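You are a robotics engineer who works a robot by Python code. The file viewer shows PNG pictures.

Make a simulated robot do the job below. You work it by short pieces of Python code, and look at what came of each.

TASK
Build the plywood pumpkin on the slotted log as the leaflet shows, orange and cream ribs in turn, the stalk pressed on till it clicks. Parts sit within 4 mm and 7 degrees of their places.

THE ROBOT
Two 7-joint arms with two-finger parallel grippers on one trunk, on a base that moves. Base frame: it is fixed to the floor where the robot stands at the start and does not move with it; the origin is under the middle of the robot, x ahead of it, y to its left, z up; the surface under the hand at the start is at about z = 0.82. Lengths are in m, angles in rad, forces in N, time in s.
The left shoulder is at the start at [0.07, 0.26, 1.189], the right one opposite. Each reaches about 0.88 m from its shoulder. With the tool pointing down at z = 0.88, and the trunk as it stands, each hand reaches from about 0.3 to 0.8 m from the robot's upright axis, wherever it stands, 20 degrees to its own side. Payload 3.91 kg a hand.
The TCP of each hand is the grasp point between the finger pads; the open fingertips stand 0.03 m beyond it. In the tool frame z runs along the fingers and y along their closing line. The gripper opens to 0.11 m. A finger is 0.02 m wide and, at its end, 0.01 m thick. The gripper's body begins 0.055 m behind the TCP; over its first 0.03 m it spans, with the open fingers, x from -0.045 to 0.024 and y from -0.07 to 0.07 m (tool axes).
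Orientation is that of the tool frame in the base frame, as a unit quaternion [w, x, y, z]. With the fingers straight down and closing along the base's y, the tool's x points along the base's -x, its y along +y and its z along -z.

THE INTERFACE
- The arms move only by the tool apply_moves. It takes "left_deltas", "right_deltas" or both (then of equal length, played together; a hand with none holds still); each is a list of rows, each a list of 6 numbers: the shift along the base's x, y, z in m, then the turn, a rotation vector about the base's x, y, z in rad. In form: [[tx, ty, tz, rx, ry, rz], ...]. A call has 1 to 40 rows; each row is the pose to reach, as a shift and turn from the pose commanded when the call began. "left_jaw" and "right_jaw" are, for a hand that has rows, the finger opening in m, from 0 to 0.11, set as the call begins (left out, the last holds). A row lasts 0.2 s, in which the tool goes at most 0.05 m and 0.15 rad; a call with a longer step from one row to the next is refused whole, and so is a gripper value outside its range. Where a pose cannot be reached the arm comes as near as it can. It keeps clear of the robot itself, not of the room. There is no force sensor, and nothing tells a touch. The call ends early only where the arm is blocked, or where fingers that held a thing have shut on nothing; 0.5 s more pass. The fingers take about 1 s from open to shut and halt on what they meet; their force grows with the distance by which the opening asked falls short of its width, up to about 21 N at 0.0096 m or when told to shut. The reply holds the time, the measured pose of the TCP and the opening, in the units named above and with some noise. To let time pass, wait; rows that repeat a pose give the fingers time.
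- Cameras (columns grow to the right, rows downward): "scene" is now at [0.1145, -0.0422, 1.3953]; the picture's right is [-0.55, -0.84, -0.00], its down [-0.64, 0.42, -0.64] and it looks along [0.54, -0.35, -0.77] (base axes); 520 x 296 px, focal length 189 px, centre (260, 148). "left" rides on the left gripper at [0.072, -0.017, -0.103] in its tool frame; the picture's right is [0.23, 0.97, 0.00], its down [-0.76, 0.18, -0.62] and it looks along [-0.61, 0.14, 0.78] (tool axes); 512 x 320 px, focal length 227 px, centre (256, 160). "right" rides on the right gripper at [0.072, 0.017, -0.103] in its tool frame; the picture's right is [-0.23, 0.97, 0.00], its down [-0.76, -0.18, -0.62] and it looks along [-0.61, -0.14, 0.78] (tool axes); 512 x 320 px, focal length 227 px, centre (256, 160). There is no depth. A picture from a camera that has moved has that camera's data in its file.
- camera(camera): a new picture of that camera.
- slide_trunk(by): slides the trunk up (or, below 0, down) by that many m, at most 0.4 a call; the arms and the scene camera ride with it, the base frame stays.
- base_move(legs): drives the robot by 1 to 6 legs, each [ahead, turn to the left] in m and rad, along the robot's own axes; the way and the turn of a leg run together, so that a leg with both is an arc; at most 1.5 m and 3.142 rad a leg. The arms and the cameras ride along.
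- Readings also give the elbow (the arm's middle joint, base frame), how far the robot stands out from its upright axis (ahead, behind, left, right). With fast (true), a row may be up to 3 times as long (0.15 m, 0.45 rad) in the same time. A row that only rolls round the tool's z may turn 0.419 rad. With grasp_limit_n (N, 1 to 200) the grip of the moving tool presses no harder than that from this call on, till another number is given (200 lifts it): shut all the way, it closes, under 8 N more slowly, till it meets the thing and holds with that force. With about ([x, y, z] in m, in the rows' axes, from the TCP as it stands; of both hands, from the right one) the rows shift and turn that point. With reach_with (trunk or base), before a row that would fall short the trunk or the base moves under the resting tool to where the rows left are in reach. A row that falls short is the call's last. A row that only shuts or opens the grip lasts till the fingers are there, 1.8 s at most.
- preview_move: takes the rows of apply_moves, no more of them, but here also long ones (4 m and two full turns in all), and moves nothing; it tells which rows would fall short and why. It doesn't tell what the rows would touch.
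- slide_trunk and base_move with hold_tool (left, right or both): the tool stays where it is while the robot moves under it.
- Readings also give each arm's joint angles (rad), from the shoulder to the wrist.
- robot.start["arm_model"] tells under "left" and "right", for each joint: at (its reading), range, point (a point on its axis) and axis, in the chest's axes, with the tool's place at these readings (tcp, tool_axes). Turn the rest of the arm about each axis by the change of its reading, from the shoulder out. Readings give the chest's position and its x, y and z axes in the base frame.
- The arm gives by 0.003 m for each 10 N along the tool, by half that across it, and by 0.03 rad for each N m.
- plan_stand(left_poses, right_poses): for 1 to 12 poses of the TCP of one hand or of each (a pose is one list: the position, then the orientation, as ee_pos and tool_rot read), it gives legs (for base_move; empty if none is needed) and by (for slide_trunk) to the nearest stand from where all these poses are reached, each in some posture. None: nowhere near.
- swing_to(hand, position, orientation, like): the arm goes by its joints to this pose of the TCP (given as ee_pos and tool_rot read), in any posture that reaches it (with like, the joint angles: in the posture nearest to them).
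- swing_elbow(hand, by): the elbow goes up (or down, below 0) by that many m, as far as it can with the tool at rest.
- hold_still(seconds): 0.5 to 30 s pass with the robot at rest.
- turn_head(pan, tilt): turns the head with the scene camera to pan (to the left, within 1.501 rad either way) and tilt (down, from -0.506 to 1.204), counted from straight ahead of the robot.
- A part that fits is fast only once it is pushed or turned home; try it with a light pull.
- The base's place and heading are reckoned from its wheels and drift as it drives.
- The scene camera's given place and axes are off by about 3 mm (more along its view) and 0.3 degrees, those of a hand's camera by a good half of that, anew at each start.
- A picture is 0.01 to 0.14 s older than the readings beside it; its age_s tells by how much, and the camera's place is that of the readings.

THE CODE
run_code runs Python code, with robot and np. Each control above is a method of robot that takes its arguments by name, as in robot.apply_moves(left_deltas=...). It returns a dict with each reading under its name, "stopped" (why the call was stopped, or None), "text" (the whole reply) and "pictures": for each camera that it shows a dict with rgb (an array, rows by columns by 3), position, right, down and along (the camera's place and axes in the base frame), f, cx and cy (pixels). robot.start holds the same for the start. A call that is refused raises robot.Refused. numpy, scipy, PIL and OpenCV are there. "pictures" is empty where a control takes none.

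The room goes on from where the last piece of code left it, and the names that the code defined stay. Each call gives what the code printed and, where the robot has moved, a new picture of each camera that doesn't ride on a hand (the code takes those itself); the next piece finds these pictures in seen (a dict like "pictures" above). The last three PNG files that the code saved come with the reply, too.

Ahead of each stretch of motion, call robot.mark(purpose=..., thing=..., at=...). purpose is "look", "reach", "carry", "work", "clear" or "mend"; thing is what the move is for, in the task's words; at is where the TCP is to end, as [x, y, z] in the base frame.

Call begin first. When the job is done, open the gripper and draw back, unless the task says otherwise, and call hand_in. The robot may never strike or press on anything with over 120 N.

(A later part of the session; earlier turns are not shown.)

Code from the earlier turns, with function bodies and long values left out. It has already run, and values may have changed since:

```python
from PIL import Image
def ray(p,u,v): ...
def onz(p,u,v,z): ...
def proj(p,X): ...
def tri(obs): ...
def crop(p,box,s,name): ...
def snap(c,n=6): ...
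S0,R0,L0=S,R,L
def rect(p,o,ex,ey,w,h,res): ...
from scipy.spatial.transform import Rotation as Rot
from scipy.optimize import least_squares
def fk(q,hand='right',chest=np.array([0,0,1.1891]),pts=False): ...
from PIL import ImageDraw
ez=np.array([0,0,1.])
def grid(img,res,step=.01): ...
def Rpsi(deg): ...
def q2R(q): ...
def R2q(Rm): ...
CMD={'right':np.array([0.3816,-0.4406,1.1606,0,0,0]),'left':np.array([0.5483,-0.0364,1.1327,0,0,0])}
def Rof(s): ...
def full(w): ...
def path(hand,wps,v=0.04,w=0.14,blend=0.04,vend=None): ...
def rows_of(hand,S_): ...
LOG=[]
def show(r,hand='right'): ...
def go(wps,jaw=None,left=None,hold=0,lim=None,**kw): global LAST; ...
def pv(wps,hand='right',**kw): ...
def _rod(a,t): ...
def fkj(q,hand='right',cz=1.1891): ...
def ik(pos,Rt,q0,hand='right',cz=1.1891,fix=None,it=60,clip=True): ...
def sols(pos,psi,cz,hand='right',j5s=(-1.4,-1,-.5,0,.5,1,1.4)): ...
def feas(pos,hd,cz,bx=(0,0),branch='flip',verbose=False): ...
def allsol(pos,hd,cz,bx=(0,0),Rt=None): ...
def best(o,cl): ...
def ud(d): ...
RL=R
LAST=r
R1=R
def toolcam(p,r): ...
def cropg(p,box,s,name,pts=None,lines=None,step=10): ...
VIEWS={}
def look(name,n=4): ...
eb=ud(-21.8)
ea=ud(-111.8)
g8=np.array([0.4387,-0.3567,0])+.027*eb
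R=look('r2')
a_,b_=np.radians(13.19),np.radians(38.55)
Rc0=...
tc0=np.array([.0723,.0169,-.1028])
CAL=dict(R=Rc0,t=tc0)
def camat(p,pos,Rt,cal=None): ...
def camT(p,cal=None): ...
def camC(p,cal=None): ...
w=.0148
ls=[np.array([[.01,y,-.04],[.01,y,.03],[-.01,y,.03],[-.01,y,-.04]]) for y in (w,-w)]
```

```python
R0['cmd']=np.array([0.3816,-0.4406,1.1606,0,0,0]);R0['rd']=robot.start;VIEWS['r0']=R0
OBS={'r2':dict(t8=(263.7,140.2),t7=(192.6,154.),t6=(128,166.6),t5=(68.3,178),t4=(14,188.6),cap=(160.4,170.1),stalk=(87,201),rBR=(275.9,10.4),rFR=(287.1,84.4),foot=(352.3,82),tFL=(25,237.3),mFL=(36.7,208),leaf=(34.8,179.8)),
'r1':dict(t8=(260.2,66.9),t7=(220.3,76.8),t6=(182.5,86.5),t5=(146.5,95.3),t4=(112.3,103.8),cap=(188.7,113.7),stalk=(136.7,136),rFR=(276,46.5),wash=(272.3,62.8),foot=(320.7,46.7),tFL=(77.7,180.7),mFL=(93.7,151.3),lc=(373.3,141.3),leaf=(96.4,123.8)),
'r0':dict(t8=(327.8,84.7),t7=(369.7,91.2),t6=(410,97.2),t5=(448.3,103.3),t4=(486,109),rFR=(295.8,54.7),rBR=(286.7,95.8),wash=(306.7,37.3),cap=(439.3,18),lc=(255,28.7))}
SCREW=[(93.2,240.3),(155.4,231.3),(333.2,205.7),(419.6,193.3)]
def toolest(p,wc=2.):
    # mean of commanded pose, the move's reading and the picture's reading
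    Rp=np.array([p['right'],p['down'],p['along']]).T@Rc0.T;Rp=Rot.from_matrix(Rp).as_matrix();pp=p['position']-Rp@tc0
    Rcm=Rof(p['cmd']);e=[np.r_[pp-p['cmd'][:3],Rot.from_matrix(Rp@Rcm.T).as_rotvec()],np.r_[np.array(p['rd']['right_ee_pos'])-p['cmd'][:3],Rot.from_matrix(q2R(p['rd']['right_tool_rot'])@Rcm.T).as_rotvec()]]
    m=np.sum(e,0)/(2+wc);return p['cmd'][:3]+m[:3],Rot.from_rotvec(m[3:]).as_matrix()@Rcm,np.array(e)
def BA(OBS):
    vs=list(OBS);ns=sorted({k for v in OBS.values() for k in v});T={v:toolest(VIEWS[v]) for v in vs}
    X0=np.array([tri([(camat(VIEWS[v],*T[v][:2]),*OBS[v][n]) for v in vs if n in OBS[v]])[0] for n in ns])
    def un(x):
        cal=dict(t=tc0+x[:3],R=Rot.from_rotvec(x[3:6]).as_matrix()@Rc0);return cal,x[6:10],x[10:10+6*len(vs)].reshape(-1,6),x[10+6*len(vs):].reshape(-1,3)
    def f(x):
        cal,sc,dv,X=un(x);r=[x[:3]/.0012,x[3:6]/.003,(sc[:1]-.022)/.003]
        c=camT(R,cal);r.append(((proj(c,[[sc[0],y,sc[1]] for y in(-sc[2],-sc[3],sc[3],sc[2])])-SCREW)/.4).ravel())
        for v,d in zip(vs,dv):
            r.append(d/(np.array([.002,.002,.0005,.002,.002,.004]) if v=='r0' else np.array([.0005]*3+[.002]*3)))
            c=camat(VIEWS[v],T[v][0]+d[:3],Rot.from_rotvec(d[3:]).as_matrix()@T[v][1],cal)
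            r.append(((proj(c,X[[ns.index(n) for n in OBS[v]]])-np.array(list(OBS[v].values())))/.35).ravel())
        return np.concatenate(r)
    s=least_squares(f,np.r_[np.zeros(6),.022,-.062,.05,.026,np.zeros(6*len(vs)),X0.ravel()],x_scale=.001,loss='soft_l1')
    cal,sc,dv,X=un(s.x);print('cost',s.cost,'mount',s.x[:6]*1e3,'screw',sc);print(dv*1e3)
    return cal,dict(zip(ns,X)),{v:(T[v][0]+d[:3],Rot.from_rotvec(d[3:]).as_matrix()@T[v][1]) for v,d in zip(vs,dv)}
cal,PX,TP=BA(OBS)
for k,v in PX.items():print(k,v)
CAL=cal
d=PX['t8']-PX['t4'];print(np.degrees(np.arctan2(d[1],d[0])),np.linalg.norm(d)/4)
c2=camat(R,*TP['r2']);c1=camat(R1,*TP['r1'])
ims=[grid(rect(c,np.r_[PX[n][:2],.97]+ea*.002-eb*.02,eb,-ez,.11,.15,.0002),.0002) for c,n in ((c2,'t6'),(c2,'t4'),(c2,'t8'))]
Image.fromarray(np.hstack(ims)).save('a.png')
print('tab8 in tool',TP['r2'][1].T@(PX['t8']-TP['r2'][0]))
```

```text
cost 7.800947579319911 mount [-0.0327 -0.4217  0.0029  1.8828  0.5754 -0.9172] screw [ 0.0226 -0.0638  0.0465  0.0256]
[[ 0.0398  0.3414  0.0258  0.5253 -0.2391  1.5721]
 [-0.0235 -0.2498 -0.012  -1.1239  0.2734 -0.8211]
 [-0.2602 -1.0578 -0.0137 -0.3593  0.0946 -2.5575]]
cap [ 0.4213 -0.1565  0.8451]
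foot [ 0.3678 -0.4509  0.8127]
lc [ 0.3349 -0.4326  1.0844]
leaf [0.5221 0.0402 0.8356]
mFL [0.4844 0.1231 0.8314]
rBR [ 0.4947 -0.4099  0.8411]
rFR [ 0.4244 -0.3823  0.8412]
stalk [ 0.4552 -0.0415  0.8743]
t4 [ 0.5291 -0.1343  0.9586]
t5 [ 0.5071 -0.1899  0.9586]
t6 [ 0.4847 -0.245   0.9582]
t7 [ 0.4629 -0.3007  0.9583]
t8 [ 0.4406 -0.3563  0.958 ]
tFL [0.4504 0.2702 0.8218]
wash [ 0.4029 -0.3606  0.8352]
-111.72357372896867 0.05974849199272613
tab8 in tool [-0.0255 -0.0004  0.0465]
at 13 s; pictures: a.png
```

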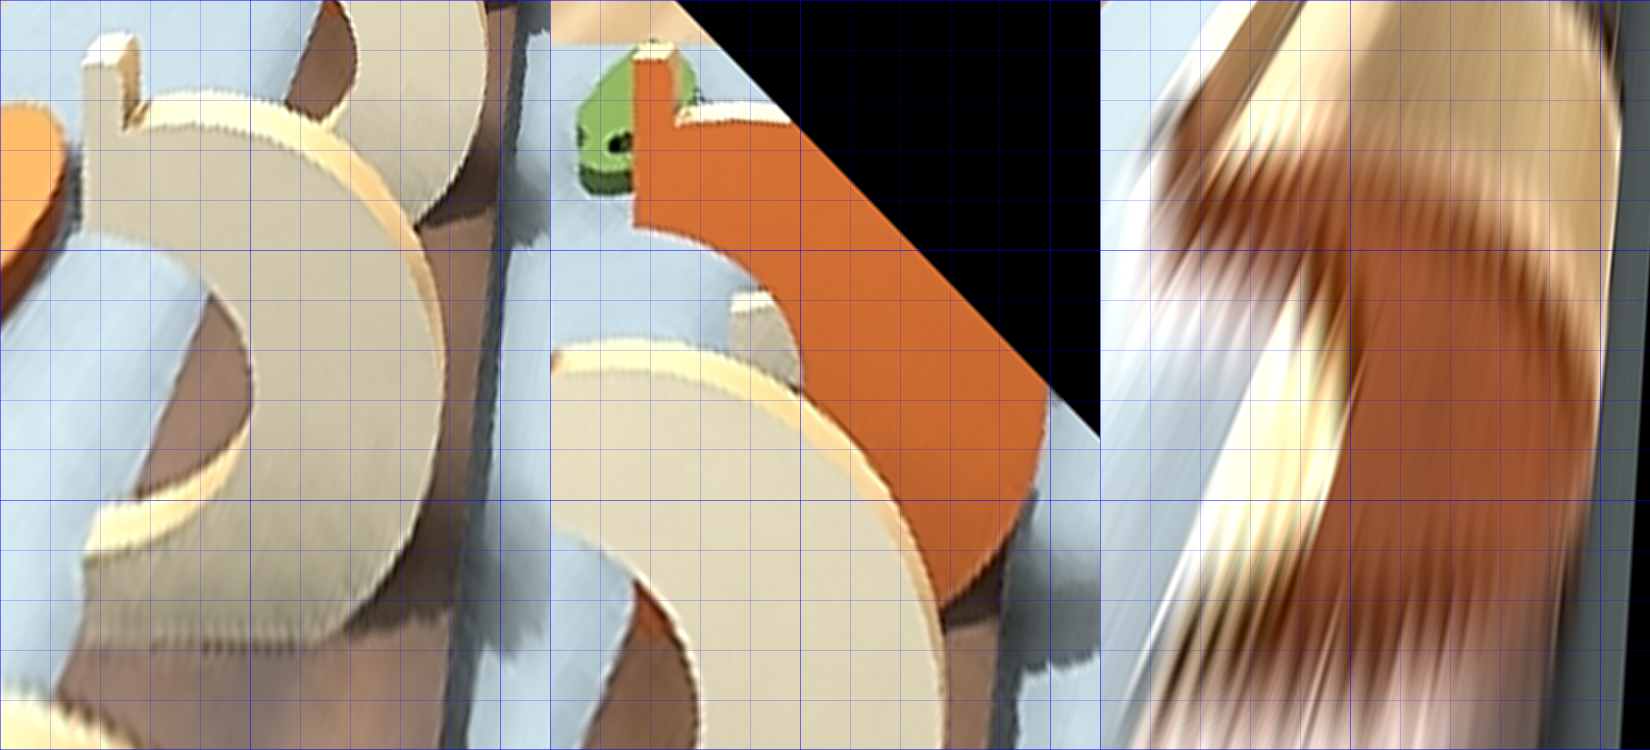

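```python
from scipy.ndimage import map_coordinates,gaussian_filter1d,gaussian_filter
def samp(c,X):
    uv=proj(c,X)-.5
    return np.stack([map_coordinates(c['avg'][...,k],[uv[...,1],uv[...,0]],order=3,mode='nearest') for k in range(3)],-1)
def outl(col,th):
    return .015+(.064 if col=='o' else .0535)*np.sin(th),.052+.0525*np.cos(th)
def band(p,col,xt,zb,name=None,y0=0):
    # xt: tool x of top tab centre, zb: tool z of rib base
    c=camT(p);th=np.linspace(-.05,1.25,130);s,h=outl(col,th);ys=y0+np.arange(-.006,.00601,.00005)
    X=np.stack(np.broadcast_arrays((xt+s)[:,None],ys[None,:],(zb-h)[:,None]),-1);I=samp(c,X)
    out=[]
    for k in range(0,130,13):
        m=I[k:k+13].mean(0);g=np.linalg.norm(gaussian_filter1d(m,4,axis=0,order=1),axis=1)
        sc=[(g[i]+g[j],i,j) for i in range(len(g)) for j in range(i+66,min(i+100,len(g)))];_,i,j=max(sc)
        out.append([xt+s[k:k+13].mean(),zb-h[k:k+13].mean(),ys[i],ys[j],(ys[i]+ys[j])/2,ys[j]-ys[i]])
    if name:Image.fromarray(np.clip(I,0,255).astype(np.uint8)).resize((723,780)).save(name)
    return np.array(out)
print(np.round(band(R,'o',-.0255,.0465+.117,'a.png').T*1e3,2))
```

```text
[[-9.83 -1.48  6.71 14.61 22.08 28.99 35.22 40.67 45.24 48.86]
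 [59.04 59.56 60.97 63.25 66.35 70.23 74.82 80.03 85.79 91.98]
 [-2.65 -2.75  0.95  1.15  2.1  -2.8  -2.85 -2.85 -2.85 -2.9 ]
 [ 2.3   2.2   4.25  4.65  5.4   2.15  2.1   2.1   2.1   2.05]
 [-0.18 -0.28  2.6   2.9   3.75 -0.33 -0.38 -0.38 -0.38 -0.43]
 [ 4.95  4.95  3.3   3.5   3.3   4.95  4.95  4.95  4.95  4.95]]
at 13 s; pictures: a.png
```

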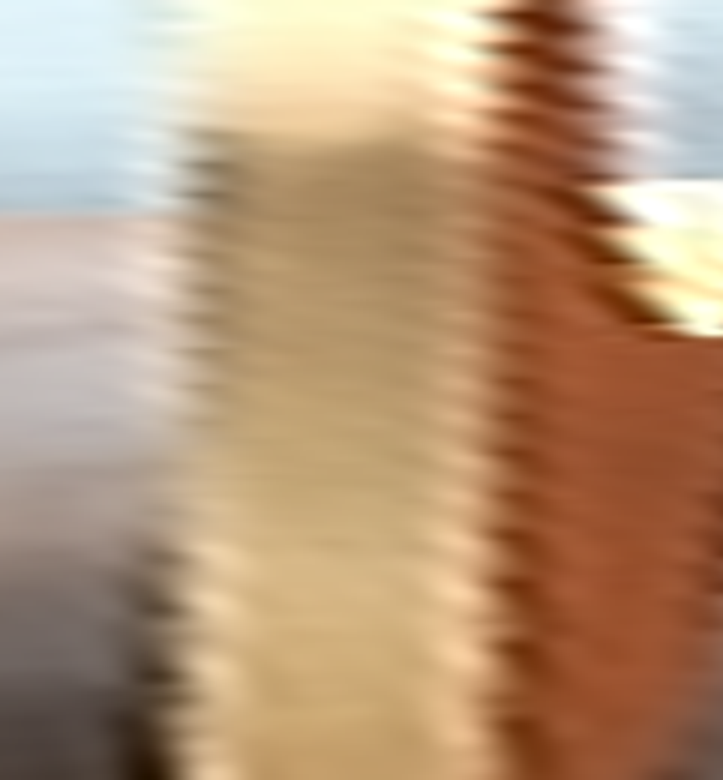

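```python
def rel(dx=0,dy=0,dz=0,dpsi=0,z=None):
    # shift along tool x, tool y (level), and base z
    c=CMD['right'].copy();Rm=Rpsi(c[3]);c[:3]+=Rm[:,0]*dx+Rm[:,1]*dy;c[2]+=dz;c[3]+=dpsi
    if z is not None:c[2]=z
    return c
def mark(p,t,w):robot.mark(purpose=p,thing=t,at=[float(x) for x in w[:3]])
w=rel(.002,-.0003,z=.950);mark('reach','orange rib',w)
go([w],v=.03)
Ra=look('r3')
go([CMD['right']],jaw=0.0)
Rb=look('r4')
Image.fromarray(np.hstack([cropg(Ra,(200,0,320,200),6,None),cropg(Rb,(200,0,320,200),6,None)])).save('a.png')
```

```text
t 13.8 stop None cmd [  0.4657  -0.3672   0.95   158.2      0.       0.    ] err mm [ 0.4  1.2 -0.6] mrad [0.8 3.9 0.2] jaw 0.0296 
  q [1.508, 0.941, -2.126, 1.824, -0.988, -0.178, -0.274] elbow [0.3519, -0.5275, 1.3482] chest [0.0002, 0.0004, 1.3787]
t 14.6 stop None cmd [  0.4657  -0.3672   0.95   158.2      0.       0.    ] err mm [ 0.6  1.6 -1. ] mrad [2.3 1.6 0.2] jaw 0.0045 
  q [1.506, 0.941, -2.126, 1.824, -0.984, -0.178, -0.276] elbow [0.3534, -0.5259, 1.3482] chest [0.0003, 0.0007, 1.3786]
at 15 s; pictures: scene, a.png
```

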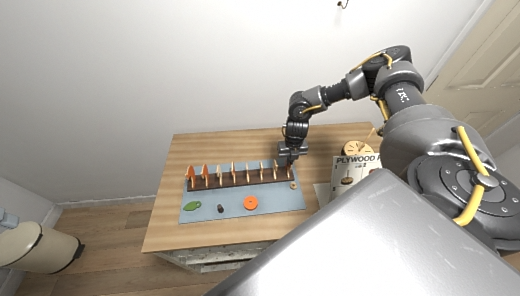

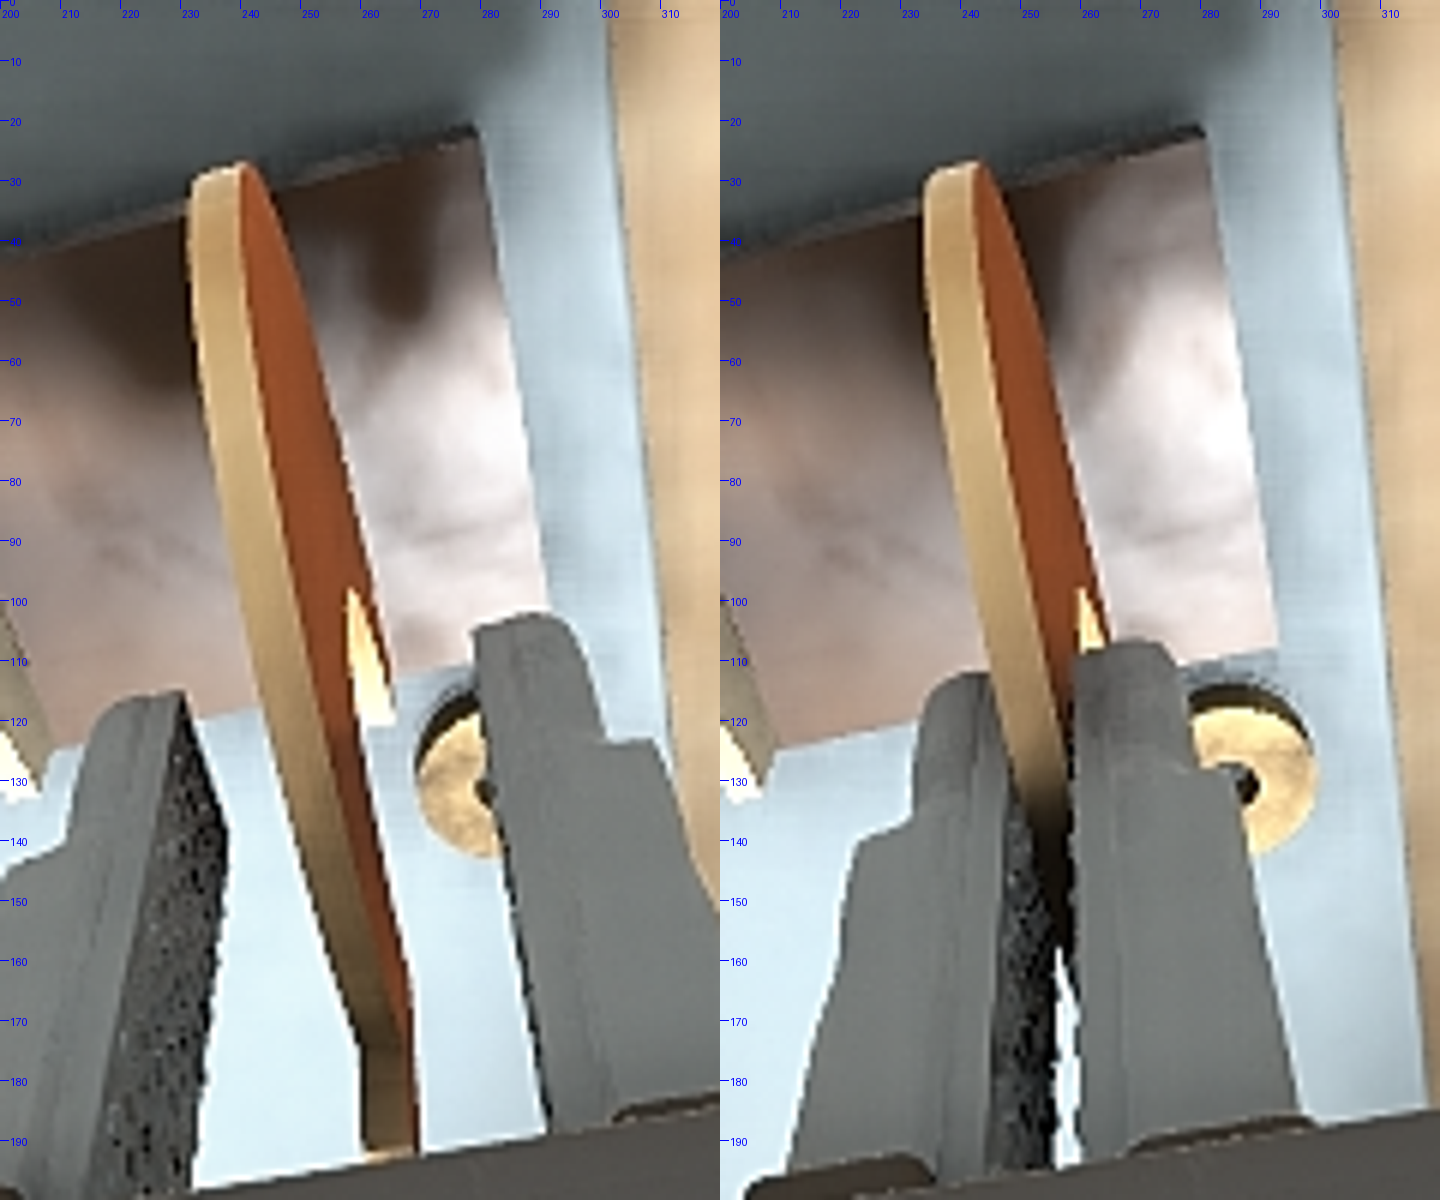

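```python
def band(p,col,xt,zb,name=None,y0=0):
    c=camT(p);th=np.linspace(-.05,1.25,130);s,h=outl(col,th);ys=y0+np.arange(-.007,.00701,.00005)
    X=np.stack(np.broadcast_arrays((xt+s)[:,None],ys[None,:],(zb-h)[:,None]),-1);I=samp(c,X)
    out=[]
    for k in range(0,130,13):
        m=I[k:k+13].mean(0);g=np.linalg.norm(gaussian_filter1d(m,4,axis=0,order=1),axis=1)
        sc=[(g[i]*g[j],i,j) for i in range(len(g)) for j in range(i+92,min(i+110,len(g)))];_,i,j=max(sc)
        out.append([xt+s[k:k+13].mean(),zb-h[k:k+13].mean(),(ys[i]+ys[j])/2,ys[j]-ys[i]])
    if name:Image.fromarray(np.clip(I,0,255).astype(np.uint8)).resize((723,780)).save(name)
    return np.array(out)
for p in (Ra,Rb):print(np.round(band(p,'o',-.0275,.109).T*1e3,2));print(toolest(p)[2]*1e3)
print(toolest(R)[2]*1e3)
LC=np.array([.400,-.757])
for pr in (329.3,14.3,59.3,104.3,149.3):
    o=[x for x in allsol(np.r_[LC,.97]+.043*ud(pr),.075,1.379,Rt=Rpsi(0)) if x[0]=='n-' and x[1]>0]
    print(pr,[(round(x[2][4],1),round(x[2][6],2)) for x in o])
w1=np.r_[LC,1.02]+.043*ud(329.3)
pv([rel(z=1.01),[.47,-.6,1.02,153],[*w1,149.3]],blend=.02)
```

```text
[[-11.83  -3.48   4.71  12.61  20.08  26.99  33.22  38.67  43.24  46.86]
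 [  4.54   5.06   6.47   8.75  11.85  15.73  20.32  25.53  31.29  37.48]
 [ -1.38  -1.48  -1.43  -1.45   3.25  -1.35  -1.4   -1.38  -1.33  -1.25]
 [  5.05   5.05   5.05   5.1    4.6    5.     5.1    5.15   5.15   5.1 ]]
[[ 0.8529 -0.7274 -1.6884  2.4353  3.4037  0.16  ]
 [ 0.3625  1.1911 -0.6     0.7564  3.9277  0.2031]]
[[-11.83  -3.48   4.71  12.61  20.08  26.99  33.22  38.67  43.24  46.86]
 [  4.54   5.06   6.47   8.75  11.85  15.73  20.32  25.53  31.29  37.48]
 [ -4.5   -3.13  -0.2    0.05   0.12   0.12   0.1    0.12   0.2    0.2 ]
 [  4.6    5.45   4.6    5.1    5.05   5.05   5.1    5.15   5.2    5.2 ]]
[[ 1.0507 -0.362  -2.0776  4.2102  2.3361  0.4352]
 [ 0.5625  1.5911 -1.      2.3421  1.5857  0.2031]]
[[ 0.268   0.5923 -0.6476 -0.2082  2.6424  0.894 ]
 [ 1.1309  0.5269 -1.3     0.3782  1.9639  0.2031]]
329.3 [(np.float64(-0.7), np.float64(1.52))]
14.3 [(np.float64(-0.8), np.float64(1.51)), (np.float64(-0.9), np.float64(1.41)), (np.float64(-1.0), np.float64(1.31)), (np.float64(-1.1), np.float64(1.18))]
59.3 [(np.float64(-0.8), np.float64(1.59)), (np.float64(-0.9), np.float64(1.5)), (np.float64(-1.0), np.float64(1.42)), (np.float64(-1.1), np.float64(1.33)), (np.float64(-1.2), np.float64(1.23)), (np.float64(-1.3), np.float64(1.12)), (np.float64(-1.4), np.float64(1.0))]
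104.3 [(np.float64(-0.9), np.float64(1.51)), (np.float64(-1.0), np.float64(1.44)), (np.float64(-1.1), np.float64(1.36)), (np.float64(-1.2), np.float64(1.28)), (np.float64(-1.3), np.float64(1.2)), (np.float64(-1.4), np.float64(1.11))]
149.3 [(np.float64(-0.9), np.float64(1.45)), (np.float64(-1.0), np.float64(1.37)), (np.float64(-1.1), np.float64(1.29)), (np.float64(-1.2), np.float64(1.21)), (np.float64(-1.3), np.float64(1.12)), (np.float64(-1.4), np.float64(1.03))]
14 every row is in reach
at 15 s; pictures: scene
```

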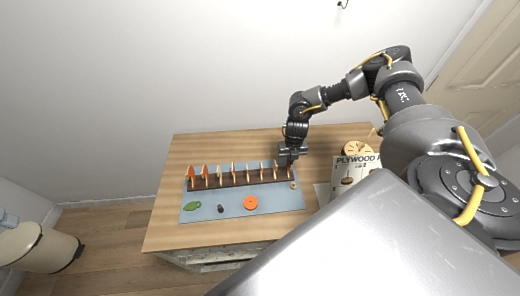

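```python
Rc_=look('r4b');print(np.abs(Rc_['avg']-Rb['avg']).mean(),np.round(band(Rc_,'o',-.0275,.109).T[2]*1e3,2))
mark('carry','orange rib',np.r_[w1[:2],.96])
go([rel(z=.985)],v=.015)
R=look('r5');print(np.round(band(R,'o',-.0275,.109).T*1e3,2))
cropg(R,(215,15,300,125),11,'a.png')
ims=[grid(rect(camT(p),[-.04,.0026,-.02],[1,0,0],[0,0,1],.1,.17,.0002),.0002) for p in (Rc_,R)]
Image.fromarray(np.hstack(ims)).save('b.png')
```

```text
2.5406275431315106 [-4.5  -3.13 -0.2   0.05  0.12  0.12  0.1   0.12  0.2   0.2 ]
t 15.9 stop None cmd [  0.4657  -0.3672   0.985  158.2      0.       0.    ] err mm [-0.4 -1.7 -1. ] mrad [0.8 3.9 0.2] jaw 0.0045 
  q [1.583, 0.974, -2.101, 1.894, -1.073, -0.148, -0.234] elbow [0.3463, -0.5314, 1.3651] chest [0.0003, 0.0004, 1.3786]
[[-11.83  -3.48   4.71  12.61  20.08  26.99  33.22  38.67  43.24  46.86]
 [  4.54   5.06   6.47   8.75  11.85  15.73  20.32  25.53  31.29  37.48]
 [ -4.5   -3.23  -0.25   0.05   0.1    0.12   0.17   0.17   0.27   0.27]
 [  4.6    5.45   4.6    5.1    5.     5.15   5.05   5.15   5.15   5.15]]
at 16 s; pictures: scene, a.png, b.png
```

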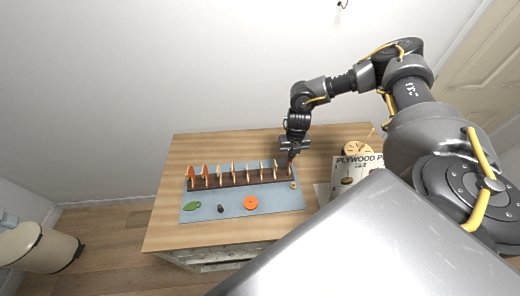

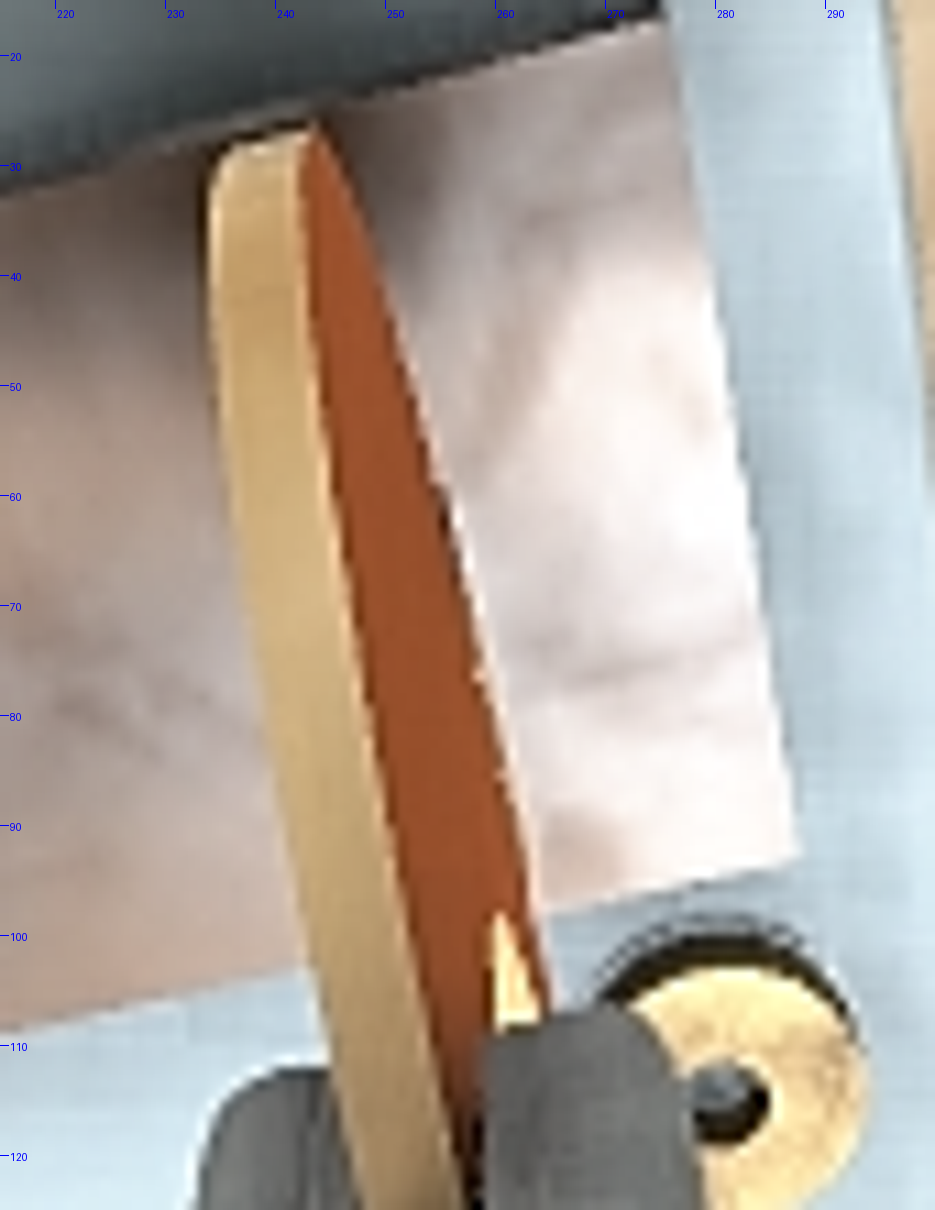

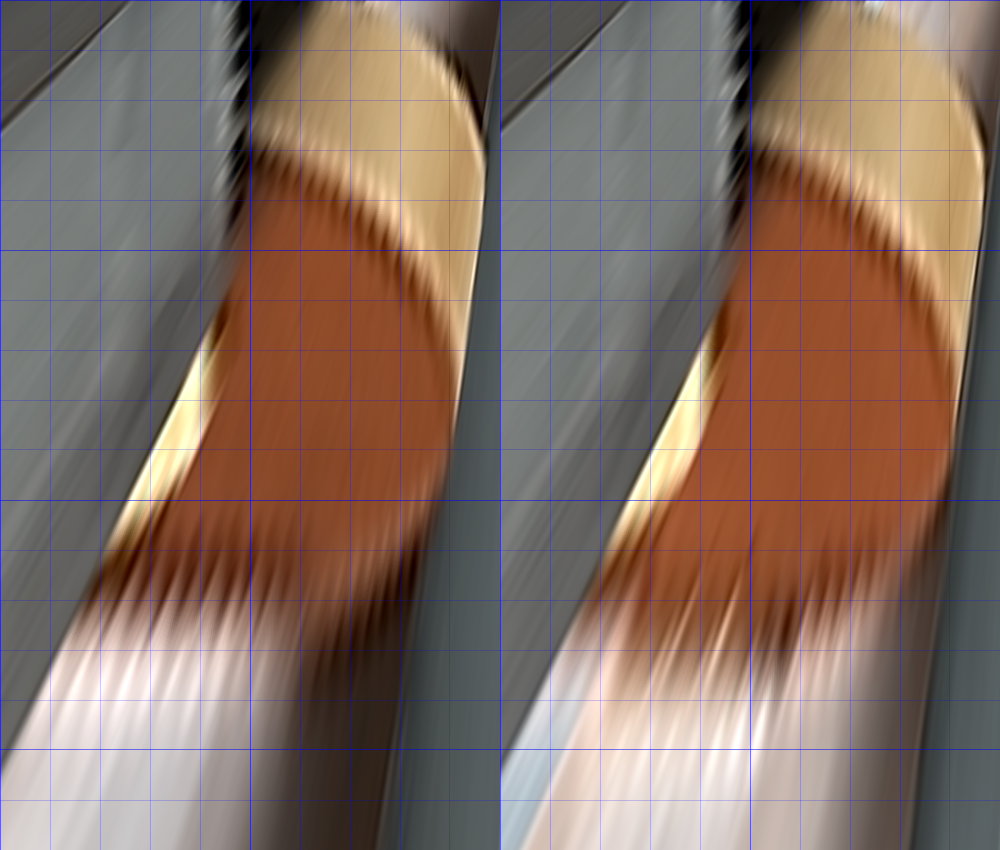

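```python
go([[.455,-.53,1.02,155]])
R=look('r6');Image.fromarray(R['rgb']).resize((1536,960),Image.LANCZOS).save('a.png')
o=np.r_[PX['t8'][:2],.841]-eb*.02-ea*.03
ims=[grid(rect(camC(VIEWS[v]),o,ea,eb,.07,.1,.00015),.00015) for v in ('r2','r3','r4','r5','r6','r1')]
Image.fromarray(np.vstack([np.hstack(ims[:3]),np.hstack(ims[3:])])).save('b.png')
S2=snap('scene');cropg(S2,(280,110,380,190),10,'c.png')
```

```text
t 17.7 stop None cmd [  0.455  -0.53    1.02  155.      0.      0.   ] err mm [ 1.8 -0.3 -0.3] mrad [-0.9 -3.9 -1.2] jaw 0.0 
  q [1.721, 1.278, -2.131, 1.676, -1.15, -0.002, -0.67] elbow [0.2511, -0.5958, 1.3834] chest [0.0001, 0.0004, 1.3789]
at 18 s; pictures: scene, a.png, b.png, c.png
```

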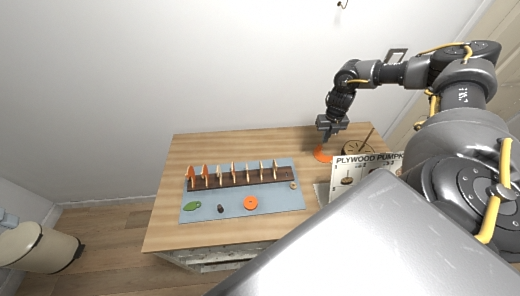

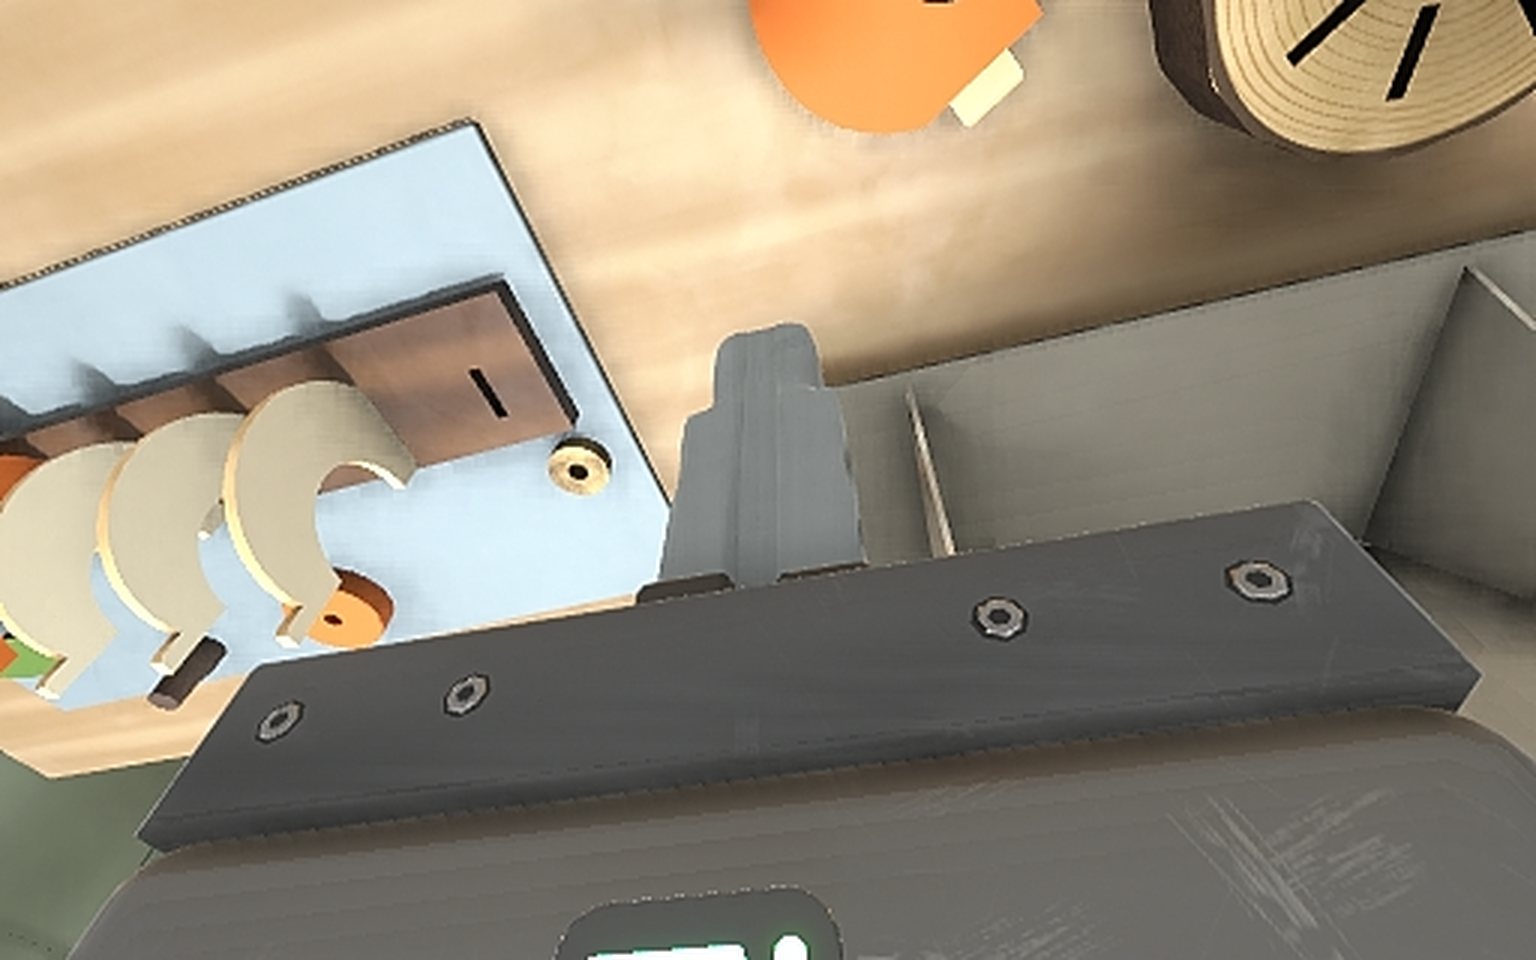

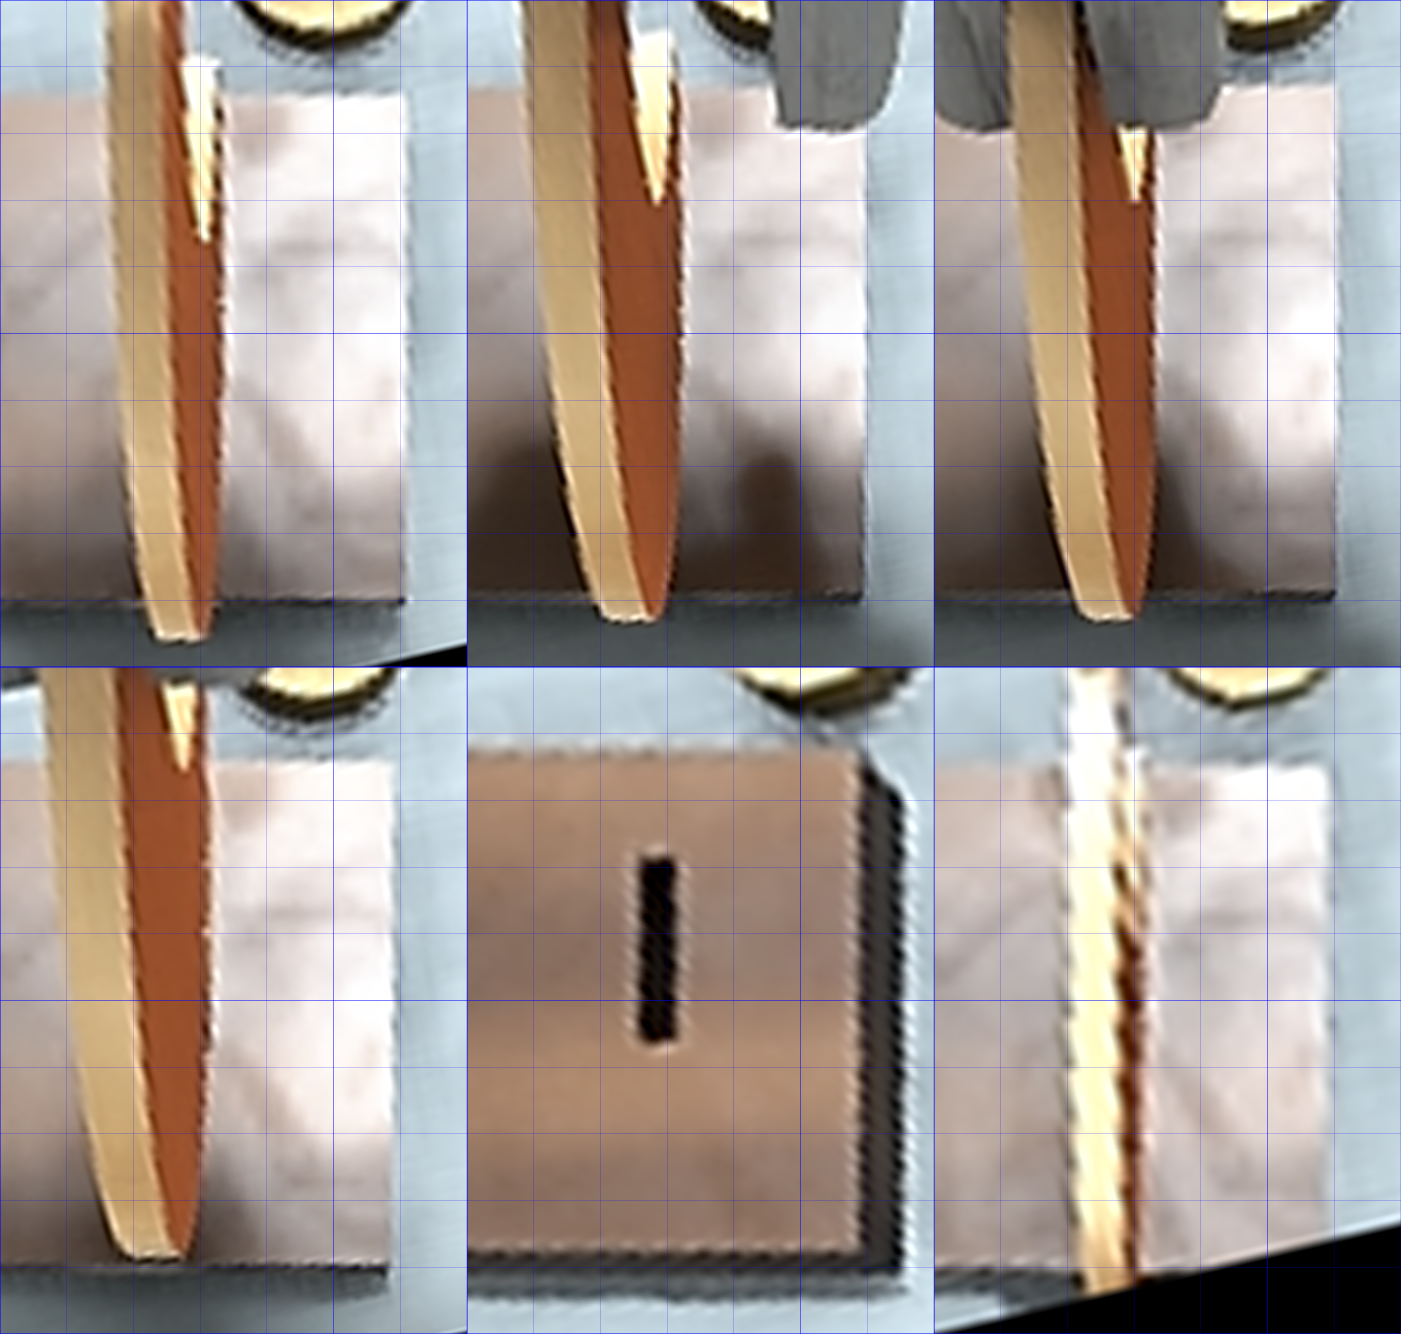

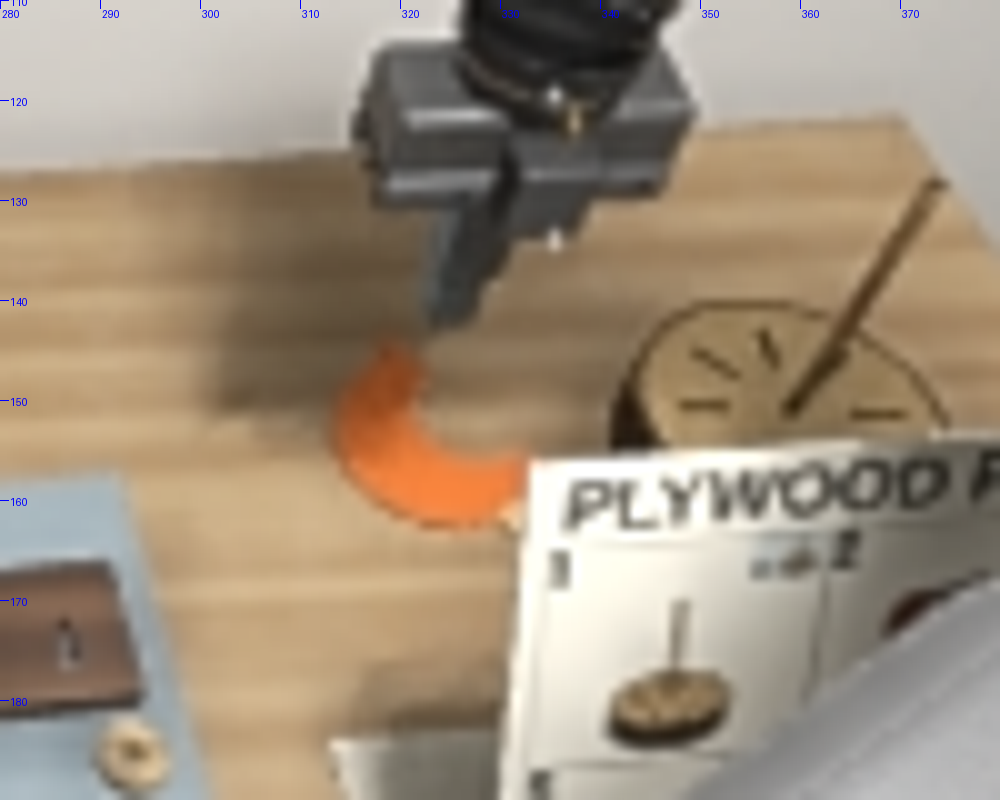

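```python
print(LAST['text']);print(LOG[-2][1]['text']);print(LOG[-3][1]['text'])
c=camC(R)
a=grid(rect(c,[.63,-.50,.829],[0,-1,0],[-1,0,0],.2,.2,.00025),.00025);b=grid(rect(S2,[.63,-.50,.829],[0,-1,0],[-1,0,0],.2,.2,.00025),.00025)
Image.fromarray(np.hstack([a,b])).save('a.png')
L=snap('left');Image.fromarray(L['rgb']).resize((1024,640),Image.LANCZOS).save('b.png')
```

```text
clock: 17.7
left_ee_pos: [0.4042, 0.3428, 1.2891]
left_tool_rot: [0.0, -0.037, 0.999, 0.001]
left_gripper_width: 0.1098
left_joint angles: [2.429, 0.752, -2.162, 2.164, -1.272, 0.518, 2.876]
left_elbow: [0.2372, 0.5192, 1.5907]
right_ee_pos: [0.4568, -0.5303, 1.0197]
right_tool_rot: [0.0, 0.976, -0.217, 0.002]
right_gripper_width: 0.0
right_joint angles: [1.721, 1.278, -2.131, 1.676, -1.15, -0.002, -0.67]
right_elbow: [0.2511, -0.5958, 1.3834]
right joints allow a turn about the tool's z of: [3.665, -2.269]
trunk travel left (down, up): [-0.888, 0.052]
robot x, y, heading: [0.0032, 0.0011, 0.074]
stands out: [0.495, 0.284, 0.579, 0.685]
chest position: [0.0001, 0.0004, 1.3789]
chest axes: [[0.9971, 0.0757, -0.0001], [-0.0757, 0.9971, 0.0], [0.0001, 0.0, 1.0]]
head pan, tilt: [-0.578, 0.878]
clock: 15.9
left_ee_pos: [0.4043, 0.3428, 1.289]
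left_tool_rot: [0.0, -0.037, 0.999, 0.001]
left_gripper_width: 0.1098
left_joint angles: [2.429, 0.75, -2.162, 2.162, -1.274, 0.518, 2.876]
left_elbow: [0.2372, 0.5192, 1.5907]
right_ee_pos: [0.4653, -0.3689, 0.984]
right_tool_rot: [0.0, 0.982, -0.189, -0.002]
right_gripper_width: 0.0045
right_joint angles: [1.583, 0.974, -2.101, 1.894, -1.073, -0.148, -0.234]
right_elbow: [0.3463, -0.5314, 1.3651]
right joints allow a turn about the tool's z of: [3.316, -2.793]
trunk travel left (down, up): [-0.888, 0.052]
robot x, y, heading: [0.0032, 0.0011, 0.074]
stands out: [0.521, 0.284, 0.579, 0.638]
chest position: [0.0003, 0.0004, 1.3786]
chest axes: [[0.9971, 0.0756, -0.0002], [-0.0756, 0.9971, 0.0], [0.0002, 0.0, 1.0]]
head pan, tilt: [-0.578, 0.878]
clock: 14.6
left_ee_pos: [0.4044, 0.3431, 1.2889]
left_tool_rot: [0.0, -0.037, 0.999, 0.001]
left_gripper_width: 0.1098
left_joint angles: [2.429, 0.752, -2.162, 2.162, -1.274, 0.518, 2.876]
left_elbow: [0.2372, 0.5192, 1.5907]
right_ee_pos: [0.4663, -0.3656, 0.949]
right_tool_rot: [-0.001, 0.982, -0.189, -0.001]
right_gripper_width: 0.0045
right_joint angles: [1.506, 0.941, -2.126, 1.824, -0.984, -0.178, -0.276]
right_elbow: [0.3534, -0.5259, 1.3482]
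right joints allow a turn about the tool's z of: [3.316, -2.793]
trunk travel left (down, up): [-0.888, 0.052]
robot x, y, heading: [0.0032, 0.0011, 0.074]
stands out: [0.521, 0.284, 0.579, 0.631]
chest position: [0.0003, 0.0007, 1.3786]
chest axes: [[0.9971, 0.0758, -0.0003], [-0.0758, 0.9971, -0.0002], [0.0003, 0.0002, 1.0]]
head pan, tilt: [-0.578, 0.878]
at 18 s; pictures: a.png, b.png
```

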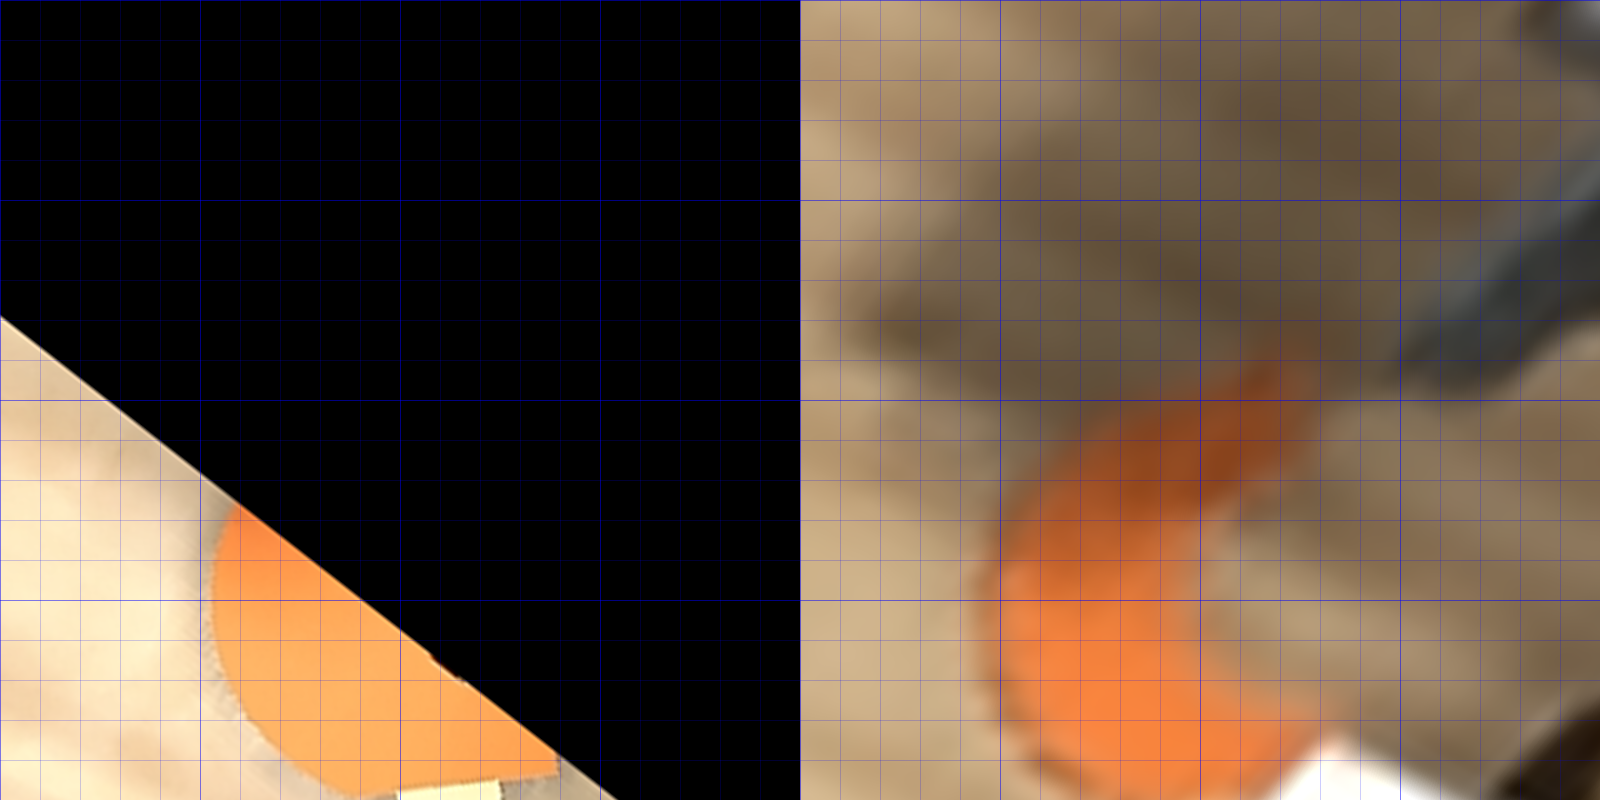

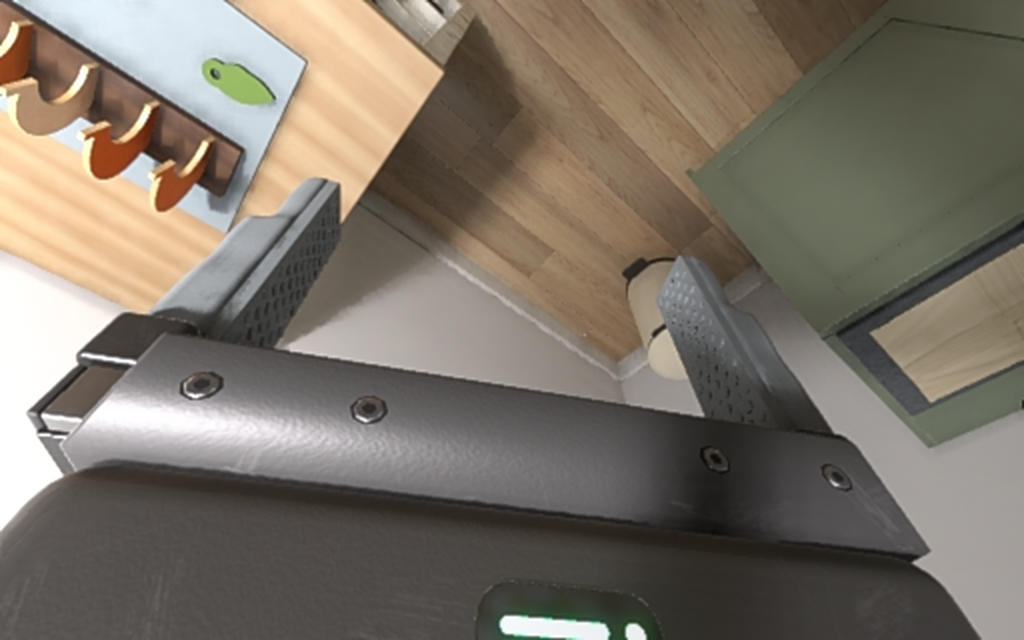

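```python
A,B=VIEWS['r4b'],VIEWS['r5']
Image.fromarray(np.hstack([cropg(VIEWS[v],(225,18,275,175),8,None) for v in ('r3','r4','r4b','r5')])).save('a.png')
c=camC(R)
Image.fromarray(grid(rect(c,[.51,-.545,.827],[0,-1,0],[-1,0,0],.1,.1,.0001),.0001)).save('b.png')
Image.fromarray(grid(rect(c,[.46,-.66,.85],[0,-1,0],[-1,0,0],.16,.16,.00016),.00016)).save('c.png')
c0=CMD['right'].copy();CMD['right']=VIEWS['r5']['cmd'].copy();print(np.array(rows_of('right',path('right',[[.455,-.53,1.02,155]]))));CMD['right']=c0
```

```text
[[-0.0009 -0.0136  0.0029  0.      0.     -0.0047]
 [-0.0029 -0.0441  0.0095  0.      0.     -0.0151]
 [-0.0054 -0.0814  0.0175  0.      0.     -0.0279]
 [-0.0078 -0.1187  0.0255  0.      0.     -0.0407]
 [-0.0098 -0.1492  0.0321  0.      0.     -0.0512]
 [-0.0107 -0.1628  0.035   0.      0.     -0.0559]]
at 18 s; pictures: a.png, b.png, c.png
```

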